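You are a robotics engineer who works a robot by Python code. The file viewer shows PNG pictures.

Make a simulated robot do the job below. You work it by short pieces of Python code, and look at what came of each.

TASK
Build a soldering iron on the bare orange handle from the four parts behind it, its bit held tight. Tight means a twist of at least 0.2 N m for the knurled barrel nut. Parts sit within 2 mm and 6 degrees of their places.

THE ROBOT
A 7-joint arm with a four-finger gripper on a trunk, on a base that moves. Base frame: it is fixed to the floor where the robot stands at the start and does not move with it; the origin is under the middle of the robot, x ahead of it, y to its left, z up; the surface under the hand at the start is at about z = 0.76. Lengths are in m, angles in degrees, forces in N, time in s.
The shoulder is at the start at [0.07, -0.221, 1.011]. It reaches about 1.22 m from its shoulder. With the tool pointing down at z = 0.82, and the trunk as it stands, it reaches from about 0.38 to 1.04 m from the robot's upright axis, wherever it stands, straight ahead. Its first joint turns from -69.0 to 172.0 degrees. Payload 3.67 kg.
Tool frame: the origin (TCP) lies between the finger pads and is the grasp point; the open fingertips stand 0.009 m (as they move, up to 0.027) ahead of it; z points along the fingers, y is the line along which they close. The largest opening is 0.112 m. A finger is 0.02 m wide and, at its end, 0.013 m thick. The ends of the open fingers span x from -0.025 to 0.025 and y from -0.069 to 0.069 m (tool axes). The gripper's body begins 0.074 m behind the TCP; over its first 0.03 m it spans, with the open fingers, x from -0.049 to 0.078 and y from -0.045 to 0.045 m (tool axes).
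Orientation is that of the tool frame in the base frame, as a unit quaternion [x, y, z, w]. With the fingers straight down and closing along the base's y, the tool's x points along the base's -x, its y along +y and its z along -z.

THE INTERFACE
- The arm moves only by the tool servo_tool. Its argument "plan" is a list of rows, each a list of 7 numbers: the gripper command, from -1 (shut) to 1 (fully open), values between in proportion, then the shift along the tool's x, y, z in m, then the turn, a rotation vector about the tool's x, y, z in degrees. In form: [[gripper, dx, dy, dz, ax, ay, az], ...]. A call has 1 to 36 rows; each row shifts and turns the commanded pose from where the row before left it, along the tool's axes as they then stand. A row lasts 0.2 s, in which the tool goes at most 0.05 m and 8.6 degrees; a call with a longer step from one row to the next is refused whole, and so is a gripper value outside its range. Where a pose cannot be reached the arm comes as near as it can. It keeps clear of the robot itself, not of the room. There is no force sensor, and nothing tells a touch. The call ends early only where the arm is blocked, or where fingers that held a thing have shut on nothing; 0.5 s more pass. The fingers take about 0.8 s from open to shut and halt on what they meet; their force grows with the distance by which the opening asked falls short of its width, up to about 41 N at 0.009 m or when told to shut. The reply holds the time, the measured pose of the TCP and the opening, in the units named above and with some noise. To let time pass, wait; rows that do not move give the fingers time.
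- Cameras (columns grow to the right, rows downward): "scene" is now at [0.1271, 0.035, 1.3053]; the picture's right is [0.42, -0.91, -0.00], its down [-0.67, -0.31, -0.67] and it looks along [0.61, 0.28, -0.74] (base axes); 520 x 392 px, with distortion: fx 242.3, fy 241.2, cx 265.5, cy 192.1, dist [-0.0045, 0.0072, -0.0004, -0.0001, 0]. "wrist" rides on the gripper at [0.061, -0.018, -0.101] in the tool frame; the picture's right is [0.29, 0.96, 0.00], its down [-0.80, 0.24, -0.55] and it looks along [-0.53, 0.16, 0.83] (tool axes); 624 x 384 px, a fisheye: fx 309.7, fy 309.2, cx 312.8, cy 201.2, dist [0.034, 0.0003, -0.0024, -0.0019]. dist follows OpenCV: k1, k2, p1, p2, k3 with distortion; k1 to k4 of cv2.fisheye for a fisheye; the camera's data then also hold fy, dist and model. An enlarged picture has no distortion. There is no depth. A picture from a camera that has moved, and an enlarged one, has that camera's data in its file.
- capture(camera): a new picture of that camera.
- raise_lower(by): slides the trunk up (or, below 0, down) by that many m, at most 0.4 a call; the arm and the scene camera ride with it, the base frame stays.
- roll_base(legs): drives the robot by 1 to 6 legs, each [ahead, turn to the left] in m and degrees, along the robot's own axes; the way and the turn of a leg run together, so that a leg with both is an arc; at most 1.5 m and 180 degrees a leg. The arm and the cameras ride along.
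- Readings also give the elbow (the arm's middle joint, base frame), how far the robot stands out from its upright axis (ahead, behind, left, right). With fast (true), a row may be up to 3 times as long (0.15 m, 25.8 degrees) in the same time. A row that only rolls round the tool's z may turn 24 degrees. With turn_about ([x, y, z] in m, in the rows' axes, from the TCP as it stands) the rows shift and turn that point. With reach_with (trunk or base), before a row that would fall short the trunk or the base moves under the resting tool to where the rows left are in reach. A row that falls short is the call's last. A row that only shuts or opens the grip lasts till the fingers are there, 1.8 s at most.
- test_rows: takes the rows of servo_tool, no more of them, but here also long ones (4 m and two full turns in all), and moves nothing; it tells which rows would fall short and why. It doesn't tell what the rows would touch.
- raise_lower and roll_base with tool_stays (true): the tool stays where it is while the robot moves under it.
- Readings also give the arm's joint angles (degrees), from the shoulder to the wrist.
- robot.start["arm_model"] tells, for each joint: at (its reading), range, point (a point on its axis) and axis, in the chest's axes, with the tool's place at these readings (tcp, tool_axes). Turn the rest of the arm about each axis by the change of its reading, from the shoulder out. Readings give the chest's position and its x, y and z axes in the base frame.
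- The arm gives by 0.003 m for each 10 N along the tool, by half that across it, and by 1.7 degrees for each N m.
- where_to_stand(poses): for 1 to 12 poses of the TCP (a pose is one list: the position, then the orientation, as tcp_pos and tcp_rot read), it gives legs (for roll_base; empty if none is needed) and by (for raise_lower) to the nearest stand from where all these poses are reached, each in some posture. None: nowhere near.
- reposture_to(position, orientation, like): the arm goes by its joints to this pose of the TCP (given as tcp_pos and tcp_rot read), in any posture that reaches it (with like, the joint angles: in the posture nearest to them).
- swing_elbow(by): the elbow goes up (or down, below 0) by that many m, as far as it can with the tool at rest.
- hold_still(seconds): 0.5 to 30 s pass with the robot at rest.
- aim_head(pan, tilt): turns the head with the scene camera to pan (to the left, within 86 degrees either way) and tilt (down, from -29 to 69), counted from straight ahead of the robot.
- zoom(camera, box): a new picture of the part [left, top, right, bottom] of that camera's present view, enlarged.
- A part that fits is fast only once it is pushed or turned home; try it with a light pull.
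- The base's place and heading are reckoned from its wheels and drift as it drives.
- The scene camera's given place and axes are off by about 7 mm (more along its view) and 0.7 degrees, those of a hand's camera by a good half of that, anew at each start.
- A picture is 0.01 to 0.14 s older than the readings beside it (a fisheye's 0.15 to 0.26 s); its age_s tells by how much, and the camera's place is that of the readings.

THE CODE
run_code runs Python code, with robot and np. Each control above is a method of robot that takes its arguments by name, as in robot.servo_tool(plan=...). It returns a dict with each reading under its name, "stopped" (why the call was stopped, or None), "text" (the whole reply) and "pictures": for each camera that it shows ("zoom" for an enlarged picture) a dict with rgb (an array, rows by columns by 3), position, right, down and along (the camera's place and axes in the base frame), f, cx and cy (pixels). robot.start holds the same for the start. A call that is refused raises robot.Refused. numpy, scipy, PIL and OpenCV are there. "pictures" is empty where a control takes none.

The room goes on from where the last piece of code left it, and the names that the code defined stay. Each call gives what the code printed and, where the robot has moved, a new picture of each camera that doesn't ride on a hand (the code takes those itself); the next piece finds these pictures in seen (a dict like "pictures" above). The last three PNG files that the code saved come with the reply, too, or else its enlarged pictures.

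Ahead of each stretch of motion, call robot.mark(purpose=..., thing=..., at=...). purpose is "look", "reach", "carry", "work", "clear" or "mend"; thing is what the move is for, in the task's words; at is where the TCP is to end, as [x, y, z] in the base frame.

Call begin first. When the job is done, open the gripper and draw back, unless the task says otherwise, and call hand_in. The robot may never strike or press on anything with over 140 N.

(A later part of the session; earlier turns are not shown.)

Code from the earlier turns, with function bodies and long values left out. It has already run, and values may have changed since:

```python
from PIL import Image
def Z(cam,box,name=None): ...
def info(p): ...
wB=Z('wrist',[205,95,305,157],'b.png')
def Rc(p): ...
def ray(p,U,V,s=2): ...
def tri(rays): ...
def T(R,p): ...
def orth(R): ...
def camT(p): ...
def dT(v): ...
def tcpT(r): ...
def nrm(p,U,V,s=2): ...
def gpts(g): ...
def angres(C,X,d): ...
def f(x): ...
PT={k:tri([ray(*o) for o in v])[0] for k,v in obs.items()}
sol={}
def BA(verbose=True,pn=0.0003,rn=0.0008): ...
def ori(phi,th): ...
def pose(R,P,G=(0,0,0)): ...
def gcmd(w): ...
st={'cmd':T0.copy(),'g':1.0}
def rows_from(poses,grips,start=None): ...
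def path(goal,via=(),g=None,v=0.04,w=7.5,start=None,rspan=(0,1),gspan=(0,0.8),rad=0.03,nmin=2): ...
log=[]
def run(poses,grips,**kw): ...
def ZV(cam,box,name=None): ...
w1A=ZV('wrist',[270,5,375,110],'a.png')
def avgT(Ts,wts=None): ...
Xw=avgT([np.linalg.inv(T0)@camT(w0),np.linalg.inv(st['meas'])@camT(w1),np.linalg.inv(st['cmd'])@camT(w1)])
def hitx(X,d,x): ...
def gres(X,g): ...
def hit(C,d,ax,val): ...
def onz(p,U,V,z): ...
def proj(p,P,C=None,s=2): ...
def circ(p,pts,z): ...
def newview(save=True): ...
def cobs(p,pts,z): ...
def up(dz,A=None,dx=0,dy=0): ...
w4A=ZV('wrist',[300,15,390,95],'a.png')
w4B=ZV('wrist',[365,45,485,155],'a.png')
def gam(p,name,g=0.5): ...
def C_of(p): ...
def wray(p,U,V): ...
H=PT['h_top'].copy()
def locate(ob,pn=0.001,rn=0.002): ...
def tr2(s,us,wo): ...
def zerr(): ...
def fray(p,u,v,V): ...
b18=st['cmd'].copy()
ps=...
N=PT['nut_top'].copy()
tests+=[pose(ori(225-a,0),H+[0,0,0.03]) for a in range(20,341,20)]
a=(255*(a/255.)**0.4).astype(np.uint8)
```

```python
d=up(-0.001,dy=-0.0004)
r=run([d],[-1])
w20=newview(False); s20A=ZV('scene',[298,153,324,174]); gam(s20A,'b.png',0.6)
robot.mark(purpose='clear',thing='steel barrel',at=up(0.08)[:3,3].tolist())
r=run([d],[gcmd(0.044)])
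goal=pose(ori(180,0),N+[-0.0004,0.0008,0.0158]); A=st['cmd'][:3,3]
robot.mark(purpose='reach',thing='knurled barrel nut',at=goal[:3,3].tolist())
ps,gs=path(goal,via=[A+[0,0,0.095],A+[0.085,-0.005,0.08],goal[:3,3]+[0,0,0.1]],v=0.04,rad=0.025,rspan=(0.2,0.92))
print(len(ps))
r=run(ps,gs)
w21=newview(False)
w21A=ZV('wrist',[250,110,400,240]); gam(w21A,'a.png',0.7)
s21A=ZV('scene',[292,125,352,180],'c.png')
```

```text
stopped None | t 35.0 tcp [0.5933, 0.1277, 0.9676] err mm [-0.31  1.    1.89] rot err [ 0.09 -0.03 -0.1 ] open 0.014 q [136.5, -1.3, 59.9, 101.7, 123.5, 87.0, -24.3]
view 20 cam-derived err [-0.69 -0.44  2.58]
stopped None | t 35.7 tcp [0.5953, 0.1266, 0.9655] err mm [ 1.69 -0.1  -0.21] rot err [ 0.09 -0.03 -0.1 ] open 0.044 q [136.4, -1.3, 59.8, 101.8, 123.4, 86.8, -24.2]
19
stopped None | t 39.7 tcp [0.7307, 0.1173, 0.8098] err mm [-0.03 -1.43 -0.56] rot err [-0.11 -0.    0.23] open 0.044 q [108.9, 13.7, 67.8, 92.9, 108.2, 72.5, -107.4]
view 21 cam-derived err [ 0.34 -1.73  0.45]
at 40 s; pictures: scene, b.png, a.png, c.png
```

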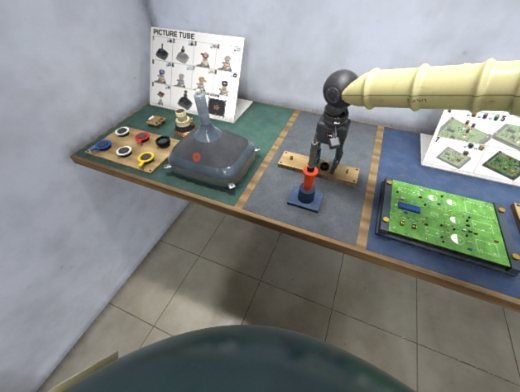

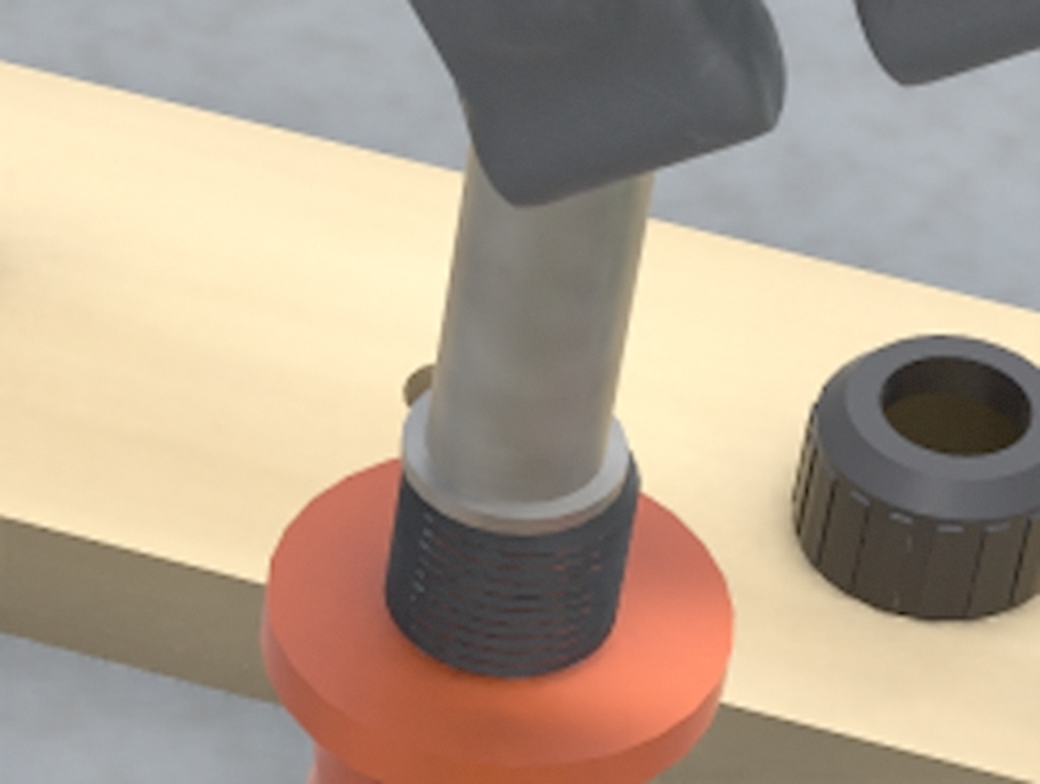

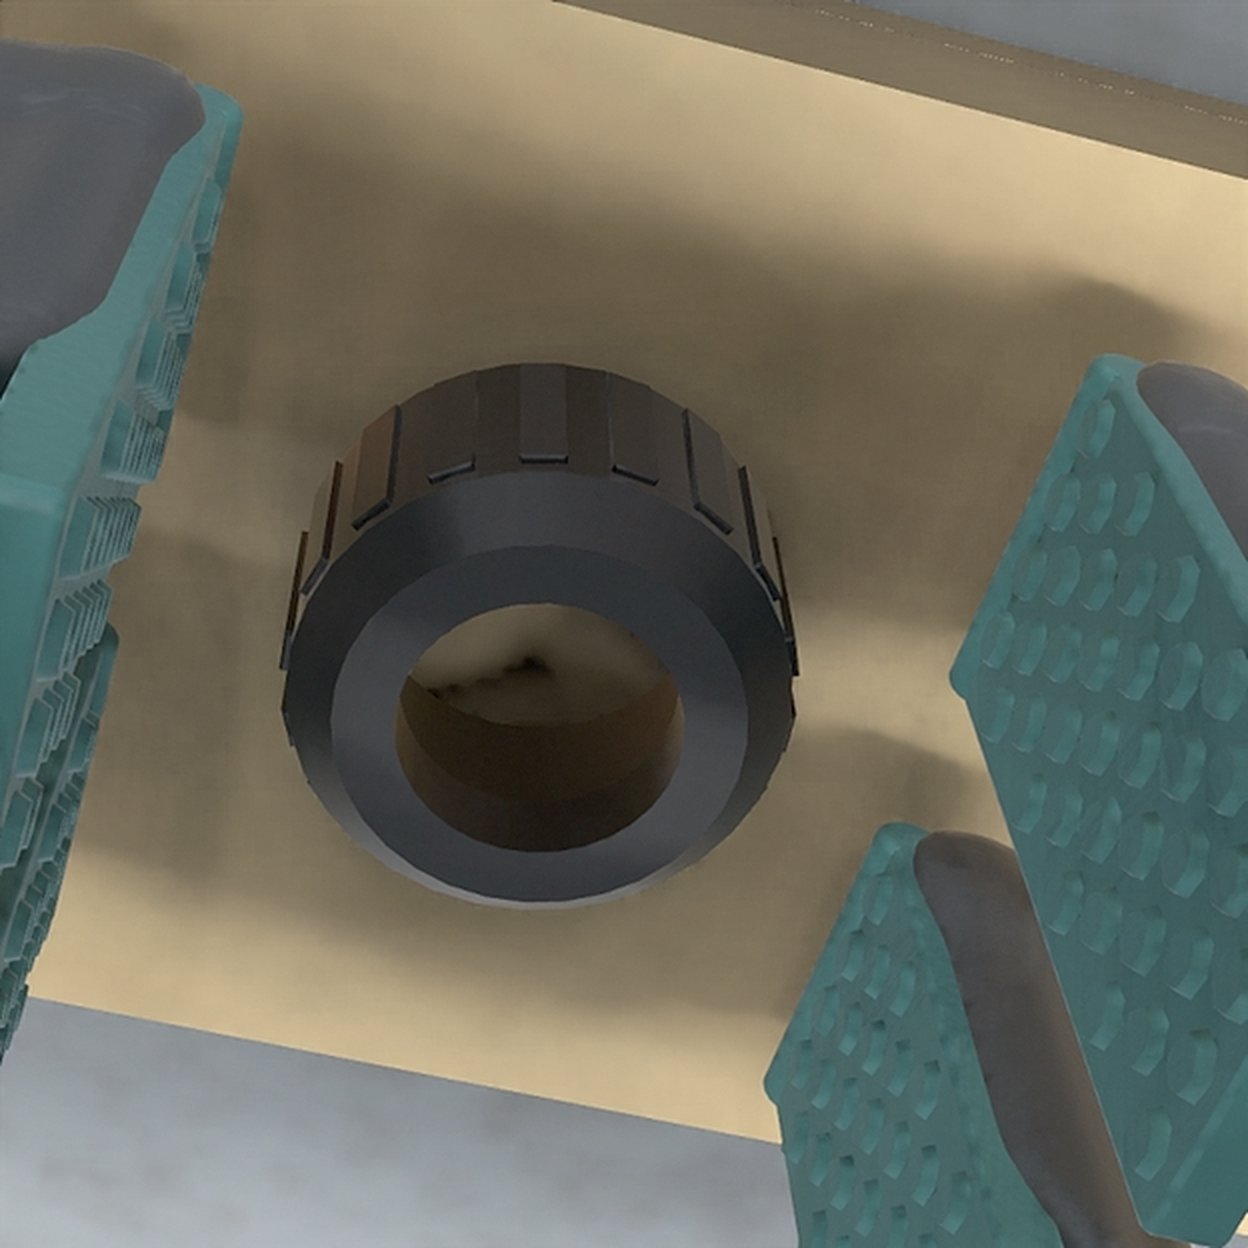

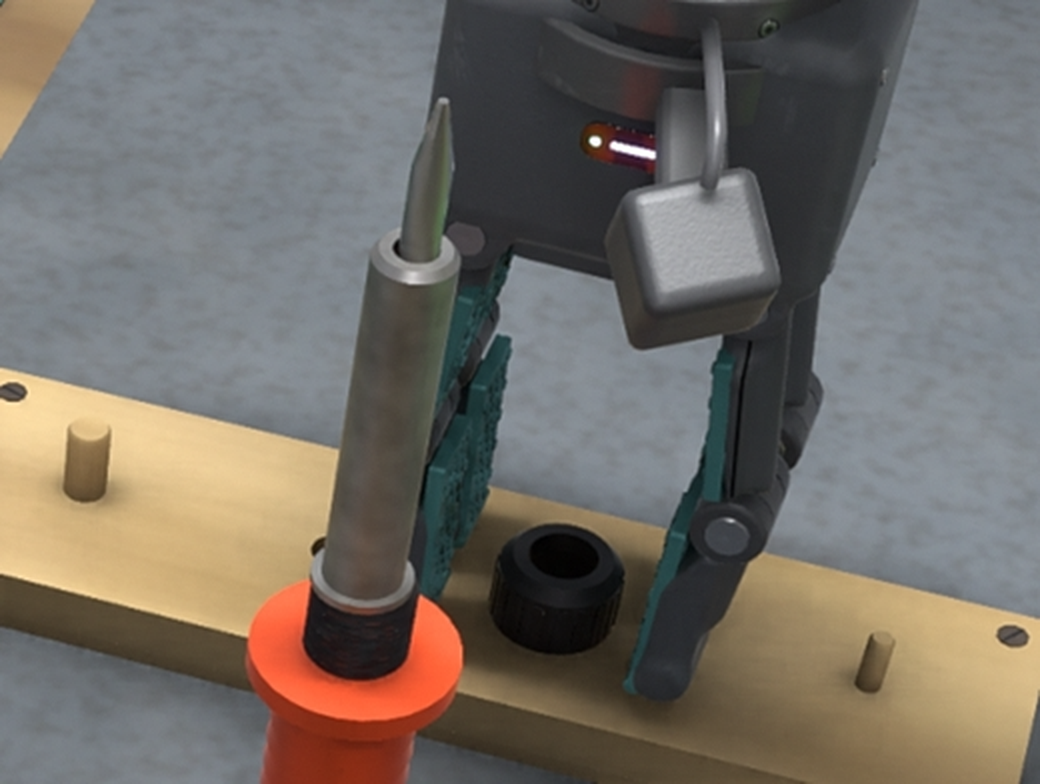

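```python
def tcirc(p,pts,z):
    Q=np.array([hit(sol['X'],nrm(p,*u),2,z) for u in pts])[:,:2]
    a=np.linalg.lstsq(np.c_[2*Q,np.ones(len(Q))],(Q**2).sum(1),rcond=None)[0]; return np.round(1000*a[:2],2),round(2000*np.sqrt(a[2]+a[:2]@a[:2]),2)
print('ref',circ(w1A,[(285,1025),(504,1050),(385,949),(410,1128)],N[2]),circ(w1A,[(238,1010),(553,1060),(380,907),(420,1162)],N[2]))
for z in (0.014,0.015,0.016,0.017): print(z,tcirc(w21A,[(395,730),(685,725),(545,602),(537,852)],z),tcirc(w21A,[(331,728),(748,720),(545,545),(537,901)],z))
off=np.array([562,557])-proj(s21A,N)[0]; print(off)
for u in [(363,575),(416,246),(444,101)]: print(hit(C_of(s21A),nrm(s21A,*(np.array(u)-off)),0,H[0])-H)
print('tip',hit(C_of(s21A),nrm(s21A,*(np.array([627,691])-off)),0,N[0]-0.025)-N,'cap',hit(C_of(s21A),nrm(s21A,*(np.array([728,537])-off)),0,N[0]-0.026)-N,'base',hit(C_of(s21A),nrm(s21A,*(np.array([466,240])-off)),0,N[0]-0.0255)-N)
for x in (0.02,0.0225,0.025): print('palm',hit(C_of(s21A),nrm(s21A,*(np.array([560,267])-off)),0,N[0]-x)-N)
print('padtip',hit(sol['X'],nrm(w21A,1098,355),1,0.0228),hit(sol['X'],nrm(w21A,949,678),1,0.0228),hit(sol['X'],nrm(w21A,882,825),1,0.0228),hit(sol['X'],nrm(w21A,763,1085),1,0.0228))
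```

```text
ref (array([0.7312, 0.118 ]), np.float64(15.33)) (array([0.7312, 0.1181]), np.float64(21.9))
0.014 (array([0.2 , 0.04]), np.float64(15.03)) (array([0.18, 0.01]), np.float64(21.49))
0.015 (array([-0.38,  0.22]), np.float64(15.17)) (array([-0.4 ,  0.19]), np.float64(21.69))
0.016 (array([-0.96,  0.4 ]), np.float64(15.31)) (array([-0.98,  0.37]), np.float64(21.89))
0.017 (array([-1.53,  0.58]), np.float64(15.45)) (array([-1.55,  0.55]), np.float64(22.08))
[-1.979   4.9806]
[-0.      0.0001  0.0012]
[0.     0.0004 0.0715]
[ 0.     -0.0002  0.0989]
tip [-0.025  -0.0232 -0.0099] cap [-0.026  -0.0355  0.0392] base [-0.0255  0.0283  0.0937]
palm [-0.02   0.01   0.089]
palm [-0.0225  0.0096  0.0908]
palm [-0.025   0.0092  0.0926]
padtip [0.0241 0.0228 0.0245] [0.0041 0.0228 0.0245] [-0.0062  0.0228  0.0245] [-0.0264  0.0228  0.0244]
at 40 s; pictures: none, as the robot has not moved
```

```python
d=up(0.0008,dy=0.0003)
r=run([d,d],[gcmd(0.036),gcmd(0.021)])
w22=newview(False)
w22A=ZV('wrist',[250,110,400,240]); gam(w22A,'a.png',0.7)
s22A=ZV('scene',[308,148,343,180]); gam(s22A,'c.png',0.7)
```

```text
stopped None | t 40.7 tcp [0.7313, 0.1177, 0.81] err mm [ 0.57 -1.33 -1.16] rot err [-0.11  0.11  0.23] open 0.0248 q [108.9, 13.7, 67.8, 92.8, 108.3, 72.5, -107.5]
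view 22 cam-derived err [ 0.9  -2.33  0.05]
at 41 s; pictures: scene, a.png, c.png
```

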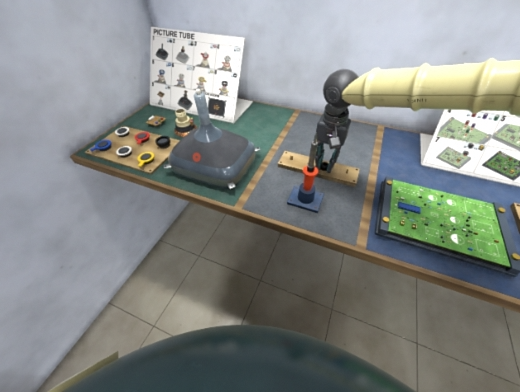

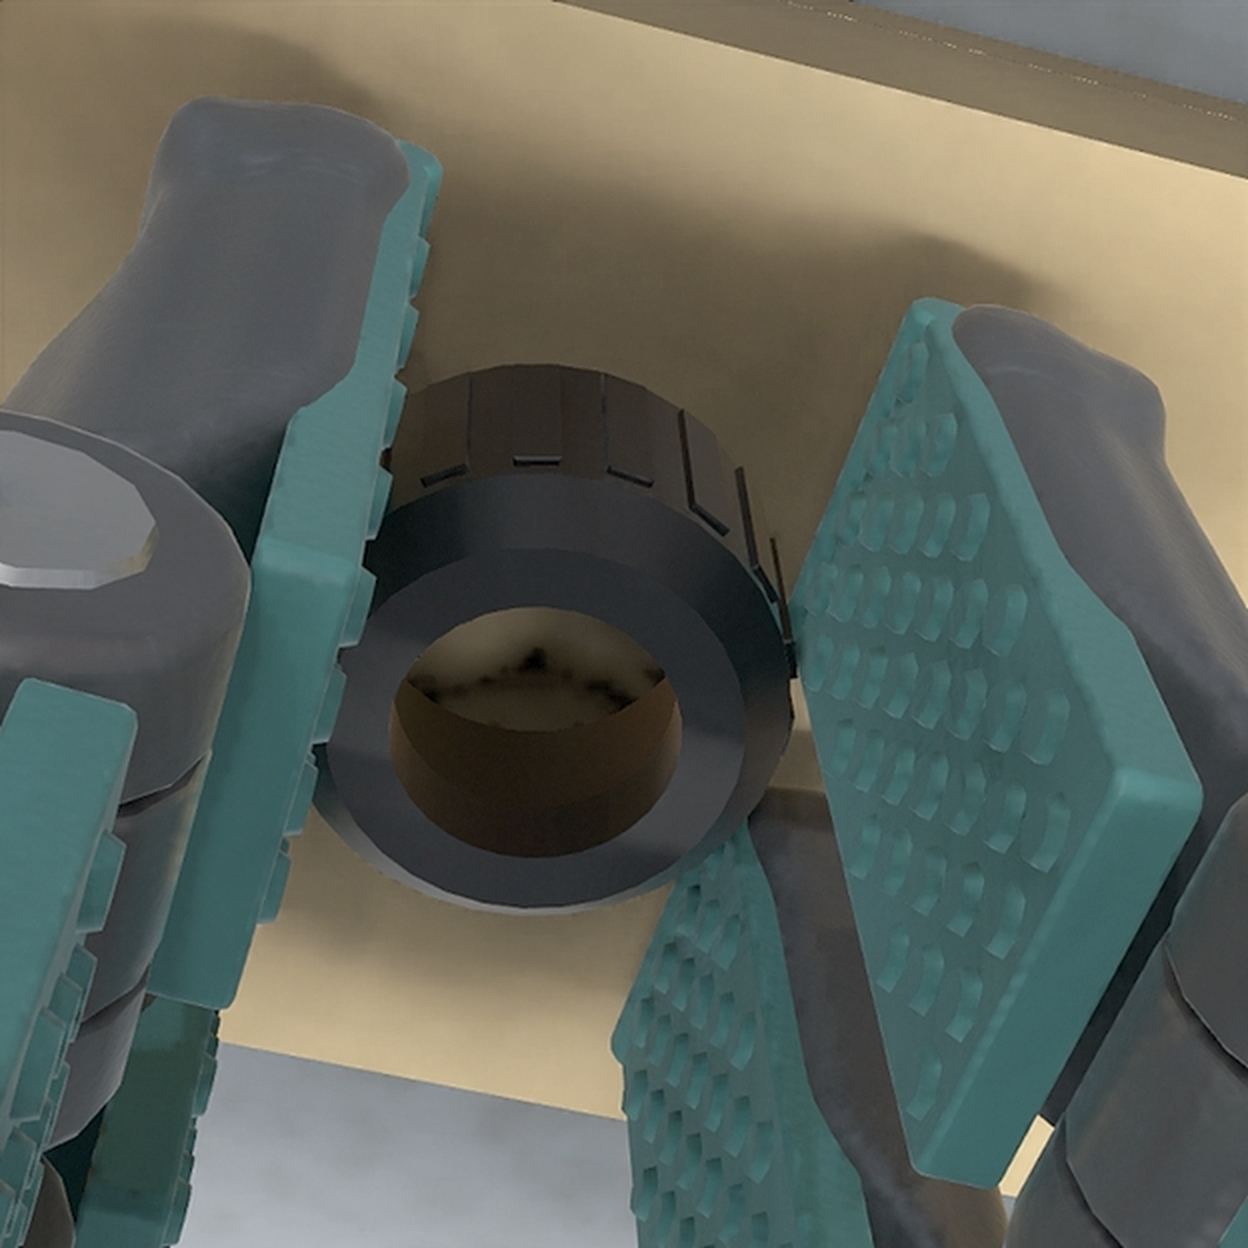

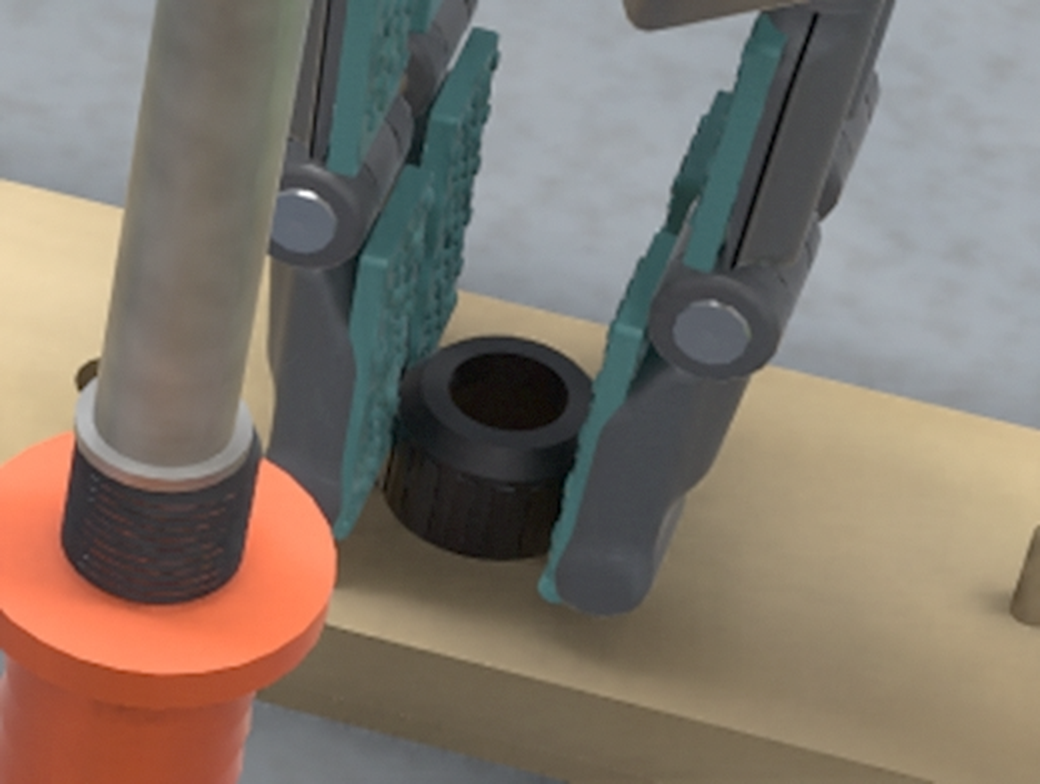

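```python
for z in (0.014,0.015,0.016): print(z,tcirc(w22A,[(388,734),(682,729),(540,606),(532,857)],z))
goal=pose(ori(235,0),H+[-0.0006,0.0008,0.139]); A=st['cmd'][:3,3]
robot.mark(purpose='carry',thing='knurled barrel nut',at=(H+[0,0,0.03]).tolist())
pre=[up(0.008)]
ps,gs=path(goal,via=[A+[0,0,0.13],goal[:3,3]+[0.065,-0.006,0.028],goal[:3,3]+[0,0,0.022]],start=pre[-1],v=0.04,rspan=(0.1,0.9))
r=run(pre+ps,[st['g']]+gs)
w23=newview(False)
w23A=ZV('wrist',[250,60,400,230]); gam(w23A,'a.png',0.7)
s23A=ZV('scene',[285,108,345,176]); gam(s23A,'c.png',0.7)
```

```text
0.014 (array([-0.14, -0.13]), np.float64(15.19))
0.015 (array([-0.72,  0.05]), np.float64(15.33))
0.016 (array([-1.3 ,  0.23]), np.float64(15.47))
stopped None | t 43.7 tcp [0.5905, 0.1315, 1.0349] err mm [-1.39 -1.02  0.08] rot err [0.   0.   0.03] open 0.0248 q [119.3, 17.5, 85.4, 103.9, 118.2, 87.9, -150.4]
view 23 cam-derived err [-0.79 -1.5  -0.31]
at 44 s; pictures: scene, a.png, c.png
```

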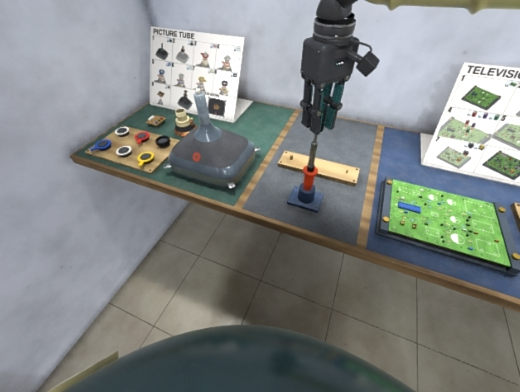

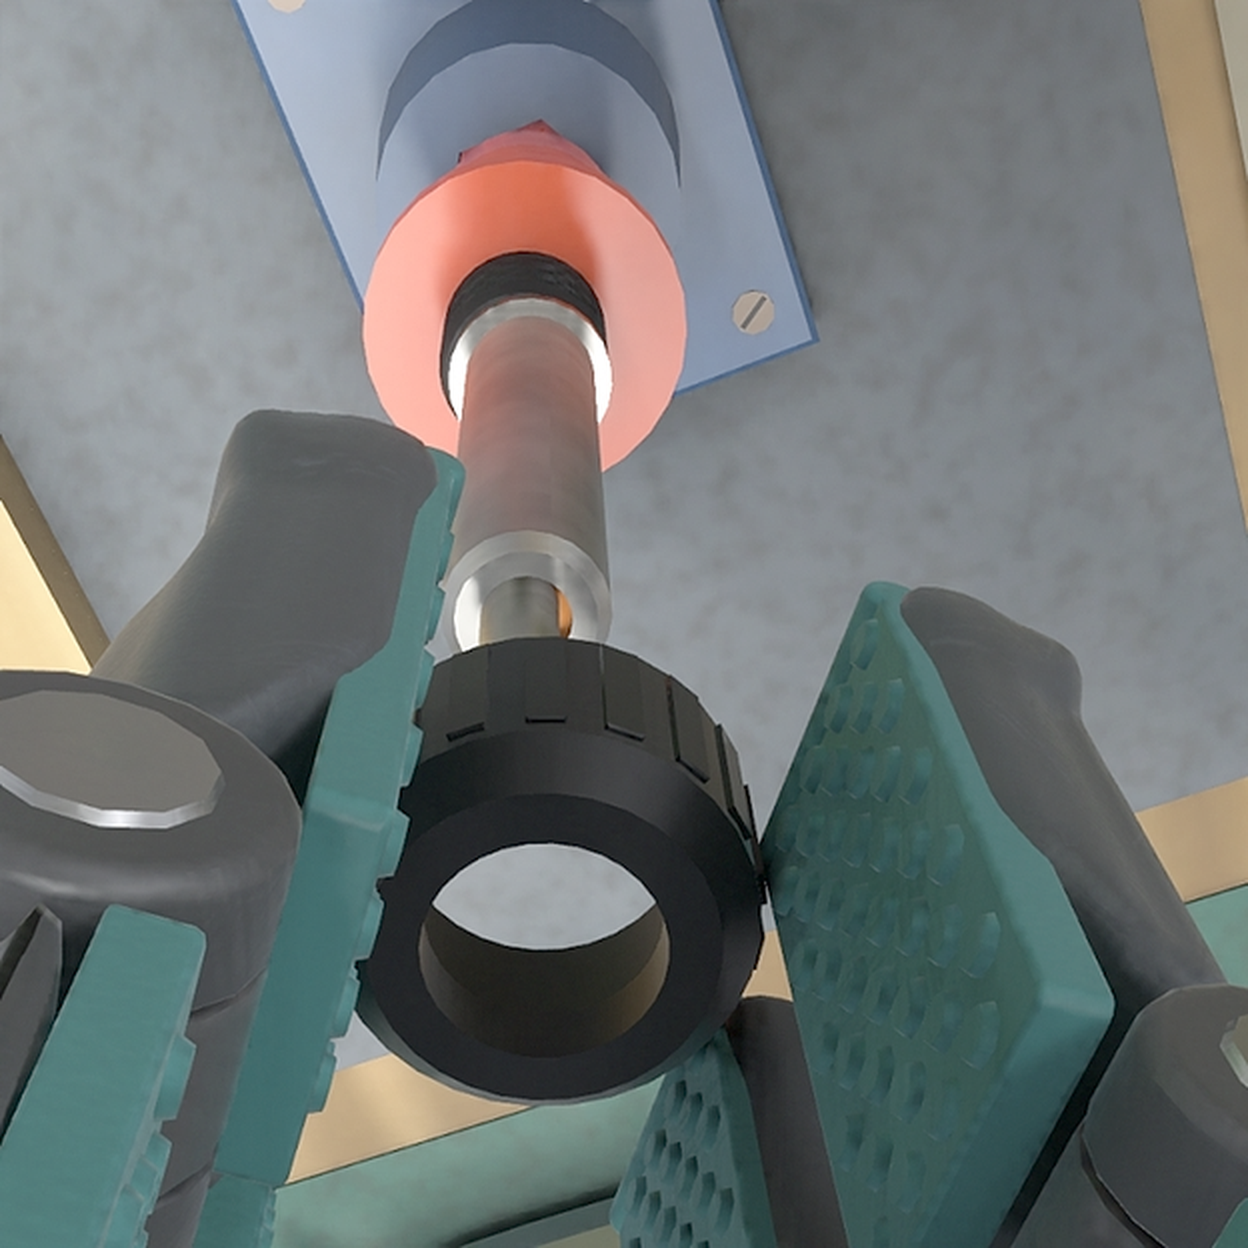

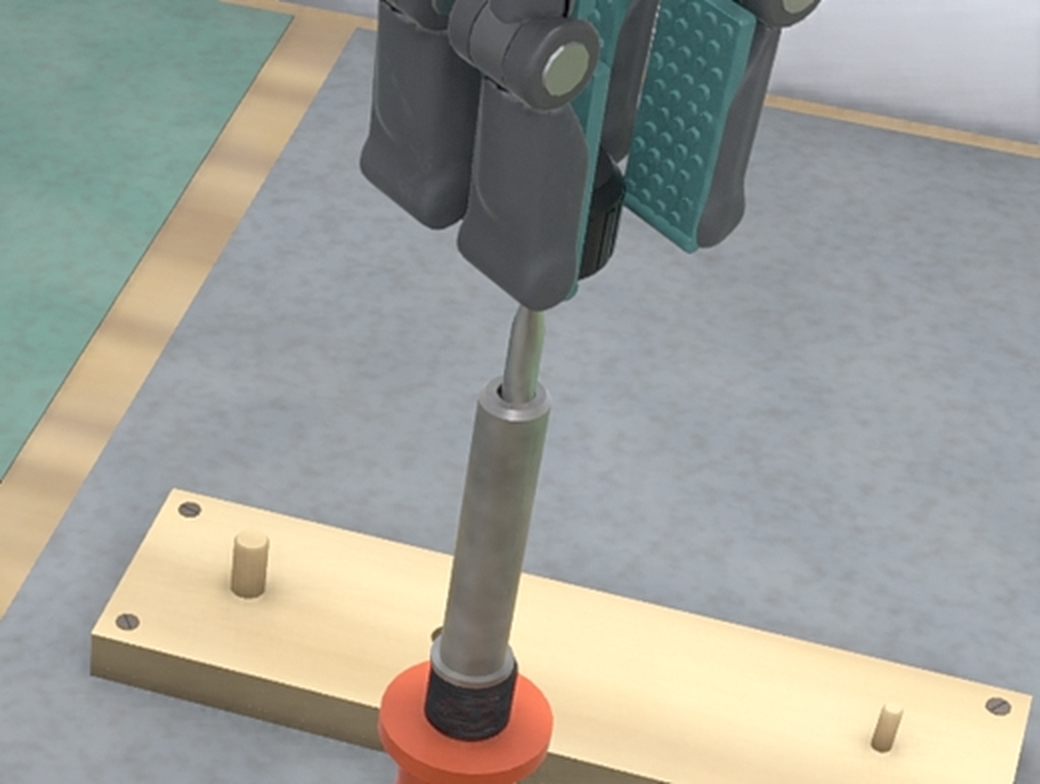

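```python
for dz in (-0.001,0,0.001):
    print(dz,'barrel',tcirc(w23A,[(441,610),(611,610),(527,532),(470,552),(585,553)],0.139-0.070+dz),'fl',tcirc(w23A,[(448,380),(613,380),(530,300),(460,422),(600,422)],0.139-0.0015+dz),'handle',tcirc(w23A,[(363,325),(687,320),(525,160),(604,470),(400,430)],0.139+0.0161+dz))
print('nut',tcirc(w23A,[(419,950),(670,948),(547,843),(543,1057)],0.015))
print(circ(w4A,[(177,200),(196,372),(306,545),(1072,230),(1003,462),(790,647)],PT['h_flange'][2]))
off=np.mean([np.array(u)-proj(s23A,PT[k])[0] for k,u in [('scr_fl',(189,510)),('scr_nl',(127,622)),('scr_fr',(998,706))]],axis=0); print(off)
capT=hitx(sol['X'],nrm(w23A,95,748),0.026); print('cap',capT)
capT[1]*=-1
print('cap pred',proj(s23A,(st['cmd']@np.r_[capT,1])[:3])+off,'obs',(568,70))
hf=cobs(w23A,[(363,325),(687,320),(525,160),(604,470),(400,430)],PT['h_flange'][2])
V=locate([(PT['h_flange'],hf),(PT['b_nl'],(w23A,753,312))]); print('cap pred',proj(s23A,(V@np.r_[capT,1])[:3])+off)
print(circ(w23A,[(441,610),(611,610),(527,532),(470,552),(585,553)],H[2]+0.070),(V@np.array([-0.0007,0,0.015,1]))[:3],H)
```

```text
-0.001 barrel (array([-0.72, -1.42]), np.float64(14.01)) fl (array([-1.74, -1.04]), np.float64(17.88)) handle (array([-1.24, -1.89]), np.float64(37.71))
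0 barrel (array([-1.11, -1.3 ]), np.float64(14.09)) fl (array([-2.02, -0.96]), np.float64(17.96)) handle (array([-1.5 , -1.82]), np.float64(37.87))
0.001 barrel (array([-1.5 , -1.19]), np.float64(14.18)) fl (array([-2.3 , -0.87]), np.float64(18.04)) handle (array([-1.75, -1.75]), np.float64(38.02))
nut (array([-0.77,  0.05]), np.float64(15.38))
(array([0.5925, 0.1316]), np.float64(38.09))
[-1.3635  0.1596]
cap [ 0.026  -0.0255 -0.0248]
cap pred [[561.9602  62.603 ]] obs (568, 70)
circle [0.5936 0.1318] 37.85
locate cost 1.4 actual-cmd mm [-1.7  -0.88 -0.02] [-0.08  0.06  0.03]
cap pred [[564.116   68.4759]]
(array([0.5918, 0.1317]), np.float64(14.09)) [0.5906 0.1322 1.0198] [0.5925 0.1317 0.8958]
at 44 s; pictures: none, as the robot has not moved
```

```python
b23=st['cmd'].copy()
ps=[up(-d,b23,dx=0.0011,dy=-0.0001) for d in (0.005,0.016,0.029,0.040,0.0455)]
r=run(ps,[st['g']]*len(ps))
w24=newview(False)
w24A=ZV('wrist',[250,60,400,230]); gam(w24A,'a.png',0.7)
s24A=ZV('scene',[285,108,345,176]); gam(s24A,'c.png',0.7)
```

```text
stopped None | t 45.0 tcp [0.5928, 0.132, 0.9884] err mm [-0.19 -0.42 -0.92] rot err [0.   0.   0.03] open 0.0248 q [116.9, 17.6, 83.4, 105.9, 115.2, 85.1, -149.3]
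view 24 cam-derived err [-0.36 -1.11 -0.03]
at 45 s; pictures: scene, a.png, c.png
```

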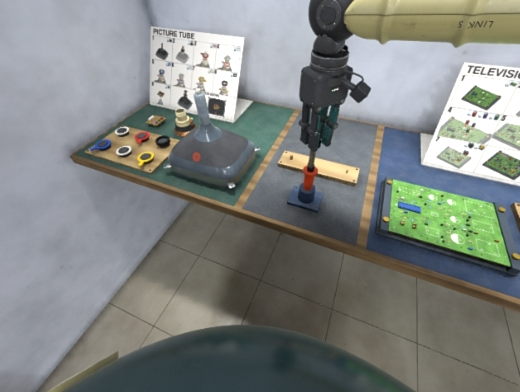

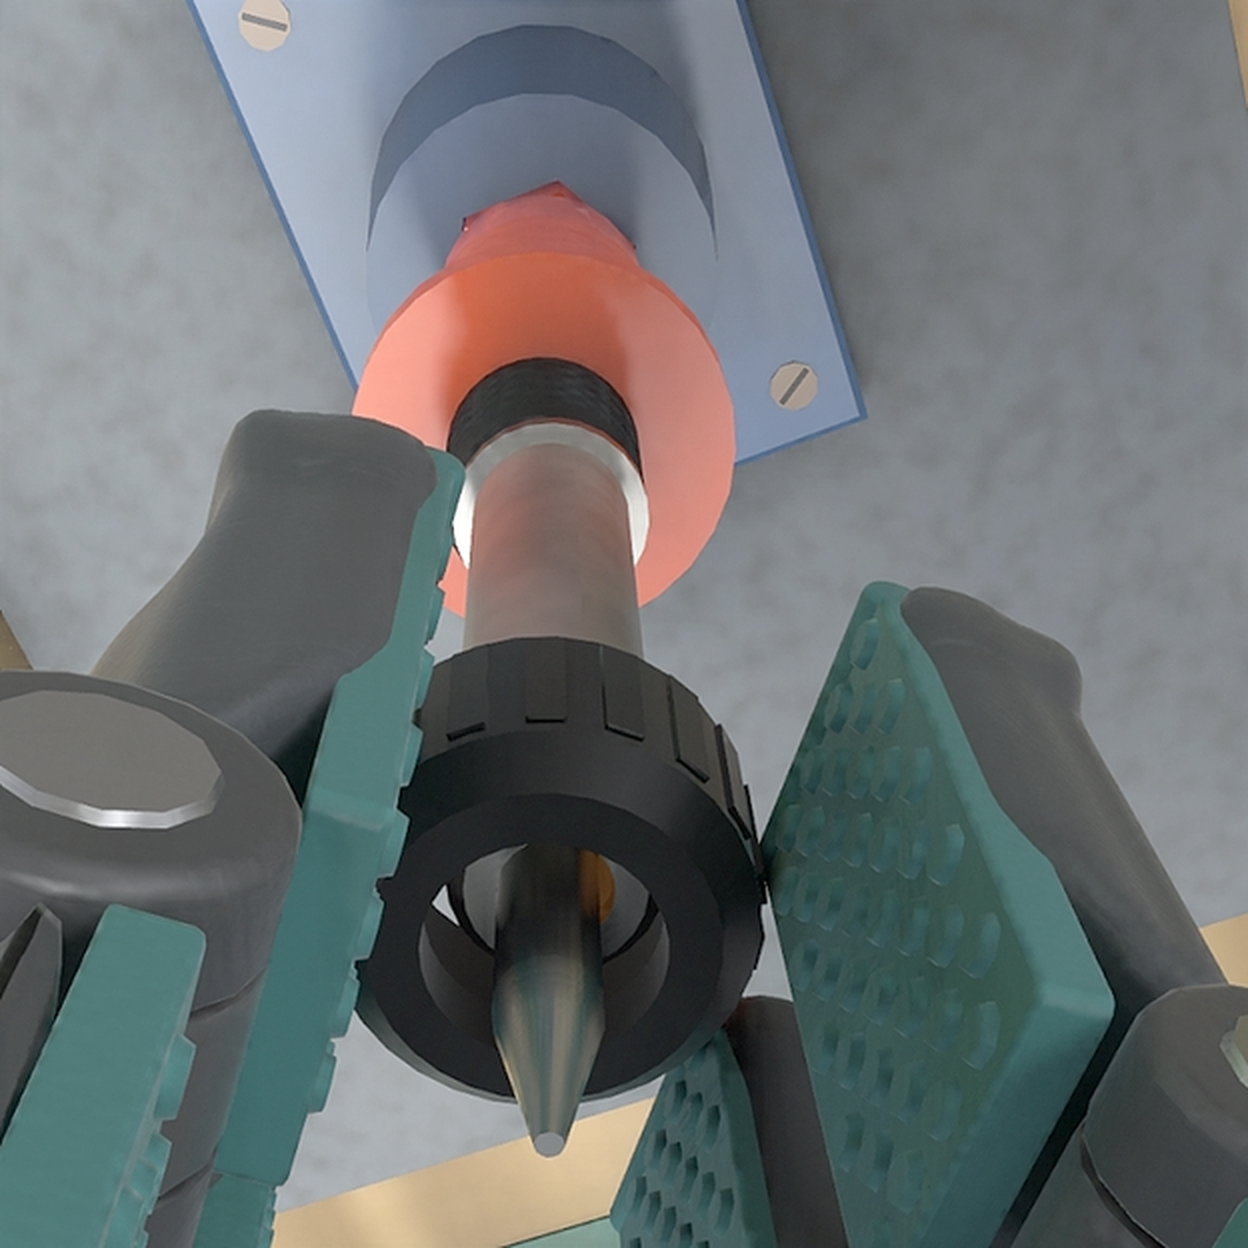

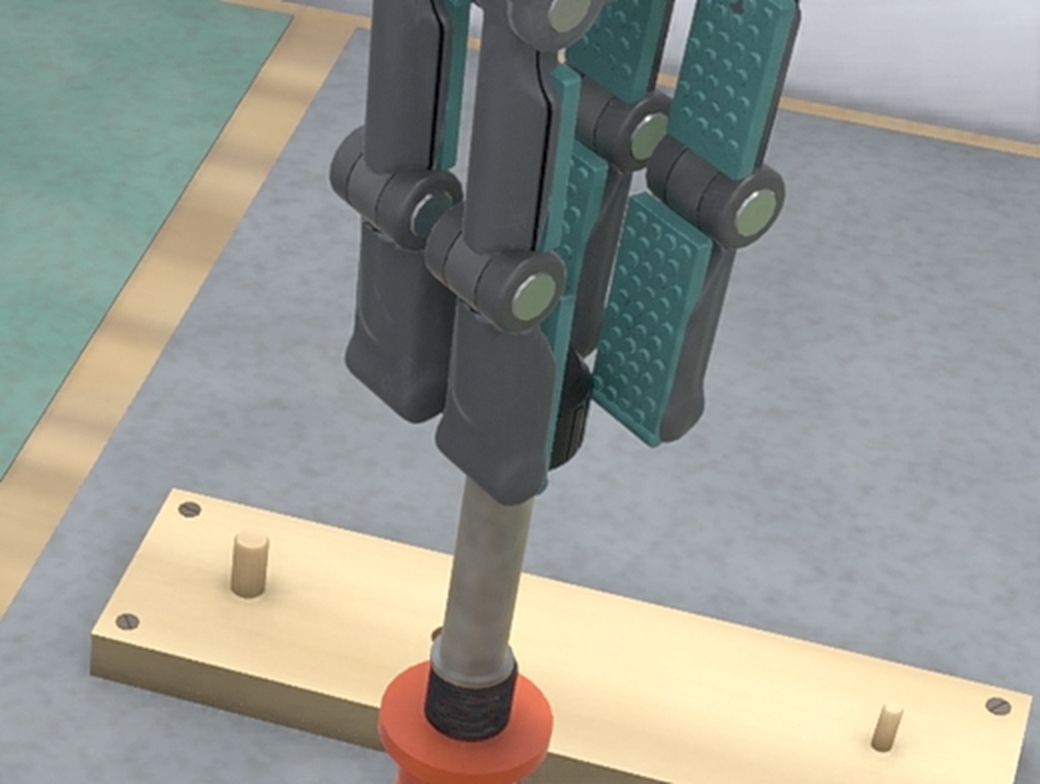

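```python
z=0.0932
print('barrel',tcirc(w24A,[(462,890),(472,925),(494,950),(603,955),(635,930),(649,893)],z-0.0713),'fl',tcirc(w24A,[(452,520),(649,520),(550,422),(470,570),(634,566)],z-0.0015),'handle',tcirc(w24A,[(352,412),(735,440),(540,252),(640,606),(460,618)],z+0.0161))
print('tip',hit(sol['X'],nrm(w24A,549,1145),2,z-0.0989))
hf=cobs(w24A,[(352,412),(735,440),(540,252),(640,606),(460,618)],PT['h_flange'][2])
V=locate([(PT['h_flange'],hf),(PT['b_nl'],(w24A,794,386)),(PT['b_fr'],(w24A,265,23))])
print(circ(w24A,[(462,890),(472,925),(494,950),(603,955),(635,930),(649,893)],H[2]+0.0713),onz(w24A,549,1145,H[2]+0.0989),(V@np.array([-0.0007,0,0.015,1]))[:3],H)
```

```text
barrel (array([0.1 , 0.51]), np.float64(12.01)) fl (array([-0.53,  0.73]), np.float64(17.98)) handle (array([-0.37, -0.19]), np.float64(38.04))
tip [-0.      0.     -0.0057]
circle [0.5932 0.1321] 38.04
locate cost 1.0 actual-cmd mm [-1.02 -1.02 -0.01] [ 0.   -0.04 -0.02]
(array([0.5916, 0.1318]), np.float64(12.04)) [0.592  0.1316 0.9947] [0.5924 0.132  0.9743] [0.5925 0.1317 0.8958]
at 45 s; pictures: none, as the robot has not moved
```

```python
b24=st['cmd'].copy()
ps=[up(-d,b24,dx=-0.0003,dy=-0.0003) for d in (0.003,0.008)]
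r=run(ps,[st['g']]*len(ps))
if zerr()<2.0 and r['opening']>0.024:
    ps=[up(-d,b24,dx=-0.0002,dy=-0.0003) for d in (0.015,0.026,0.038,0.049,0.056,0.059)]
    r=run(ps,[st['g']]*len(ps))
w25=newview(False)
w25A=ZV('wrist',[250,60,400,230]); gam(w25A,'a.png',0.7)
s25A=ZV('scene',[285,120,345,188]); gam(s25A,'c.png',0.7)
```

```text
stopped None | t 45.8 tcp [0.5926, 0.1315, 0.9816] err mm [-0.09 -0.62  0.28] rot err [0.   0.   0.03] open 0.0248 q [116.5, 17.7, 83.0, 106.2, 114.7, 84.6, -149.2]
stopped None | t 47.3 tcp [0.5934, 0.1322, 0.9305] err mm [0.61 0.08 0.18] rot err [0.   0.   0.03] open 0.0248 q [113.8, 17.3, 80.6, 108.1, 111.1, 81.4, -147.8]
view 25 cam-derived err [ 0.47 -0.34 -0.42]
at 47 s; pictures: scene, a.png, c.png
```

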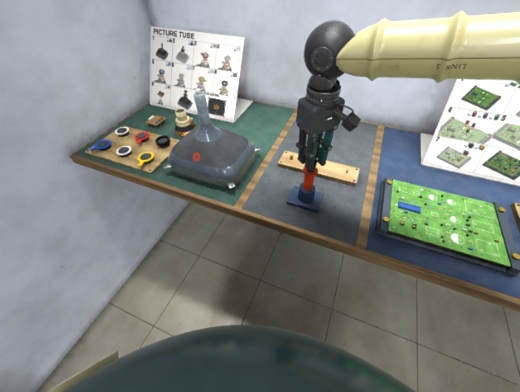

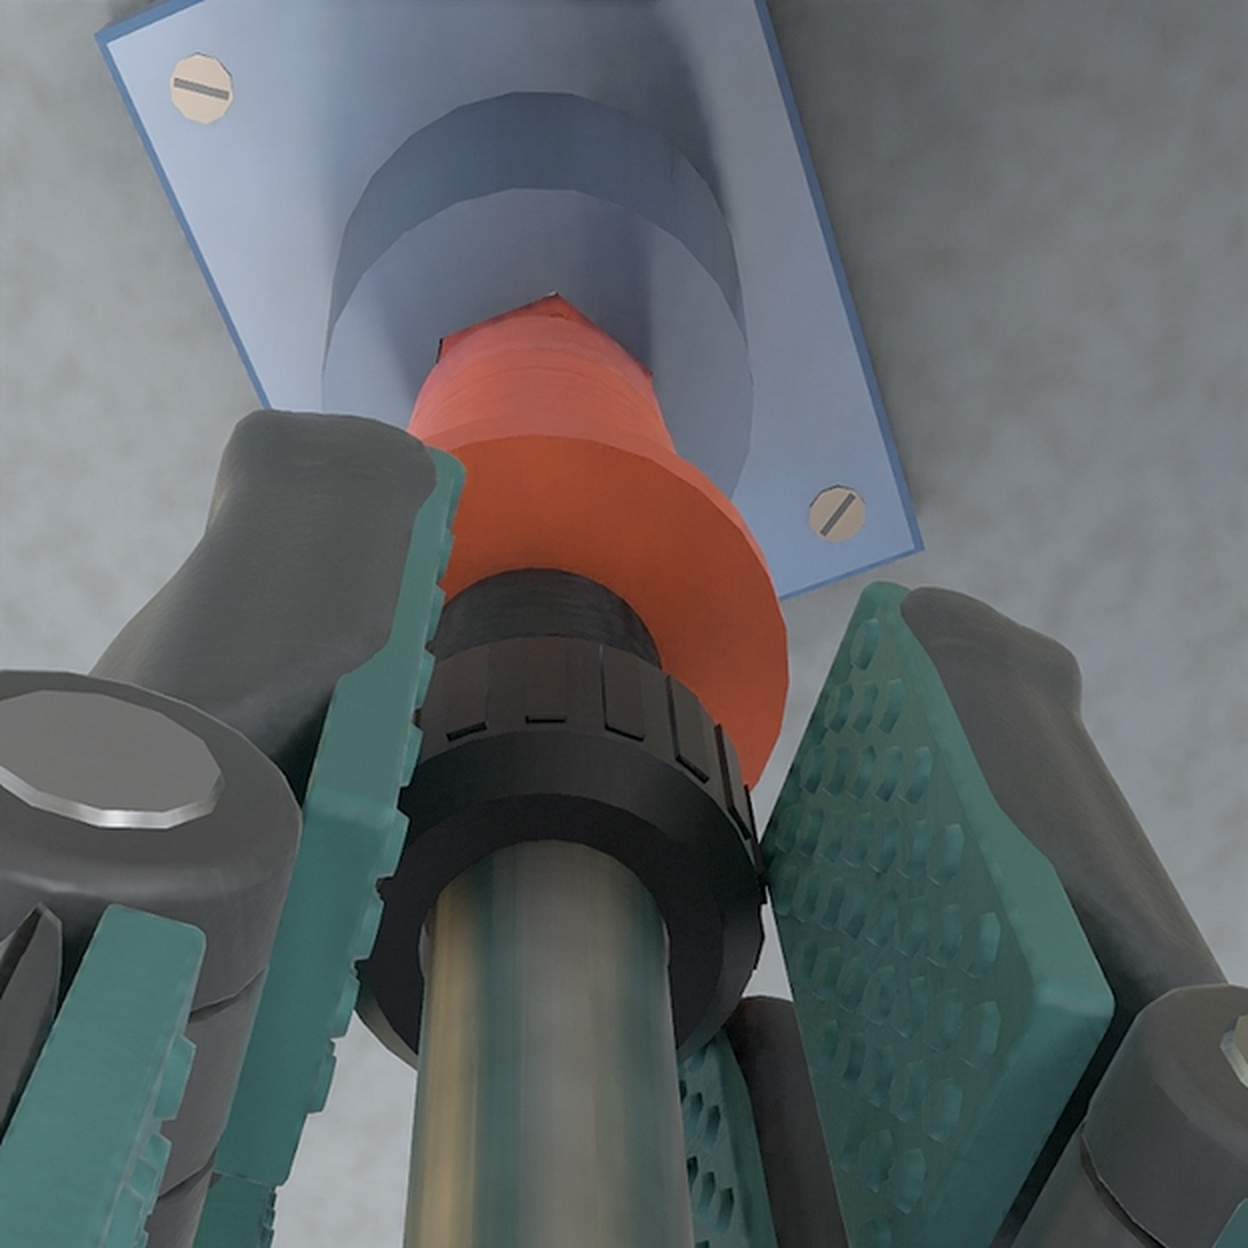

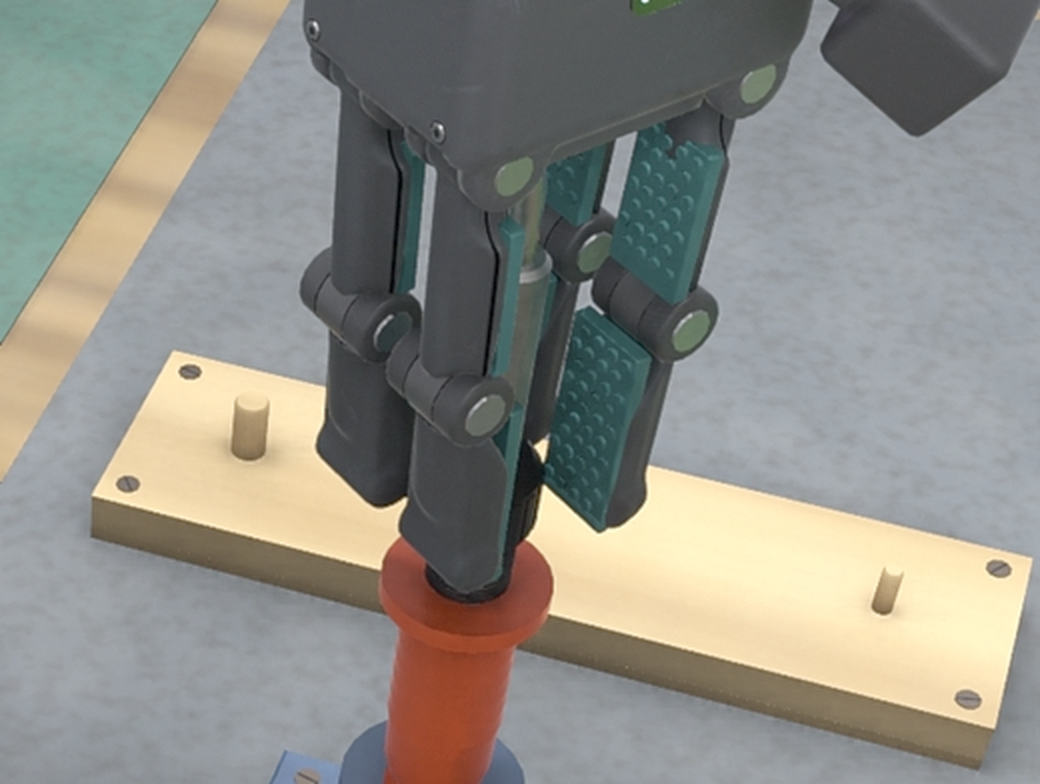

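```python
pts=[(440,450),(540,435),(665,470),(735,524),(788,660),(755,785)]
print('handle',tcirc(w25A,pts,0.0344+0.0161))
hf=cobs(w25A,pts,PT['h_flange'][2])
V=locate([(PT['h_flange'],hf),(PT['b_nl'],(w25A,837,514)),(PT['b_fr'],(w25A,201,89))])
e=(V@np.array([-0.0007,0,0.03,1]))[:3]-H; print(e)
b25=up(0,dx=-np.clip(e[0],-6e-4,6e-4)*0.7,dy=-np.clip(e[1],-6e-4,6e-4)*0.7)
def camz():
    p=robot.capture(camera='wrist')['pictures']['wrist']; return 1000*((camT(p)@np.linalg.inv(Xw))[2,3]-st['cmd'][2,3])
ps=[up(-d,b25) for d in (0.002,0.004,0.0058)]
r=run(ps,[st['g']]*len(ps))
w26=newview(False)
w26A=ZV('wrist',[250,60,400,230]); gam(w26A,'a.png',0.7)
s26A=ZV('scene',[285,120,345,188]); gam(s26A,'c.png',0.7)
```

```text
handle (array([ 0.84, -1.19]), np.float64(37.97))
circle [0.5937 0.1306] 37.96
locate cost 2.2 actual-cmd mm [-1.    0.56  0.68] [ 0.07 -0.06 -0.03]
[-0.0003  0.0016  0.0052]
stopped None | t 48.2 tcp [0.593, 0.131, 0.9242] err mm [ 0.02 -0.7  -0.32] rot err [0.05 0.15 0.03] open 0.0248 q [113.5, 17.4, 80.2, 108.3, 110.8, 81.1, -147.8]
view 26 cam-derived err [ 1.34 -1.28 -0.02]
at 48 s; pictures: scene, a.png, c.png
```

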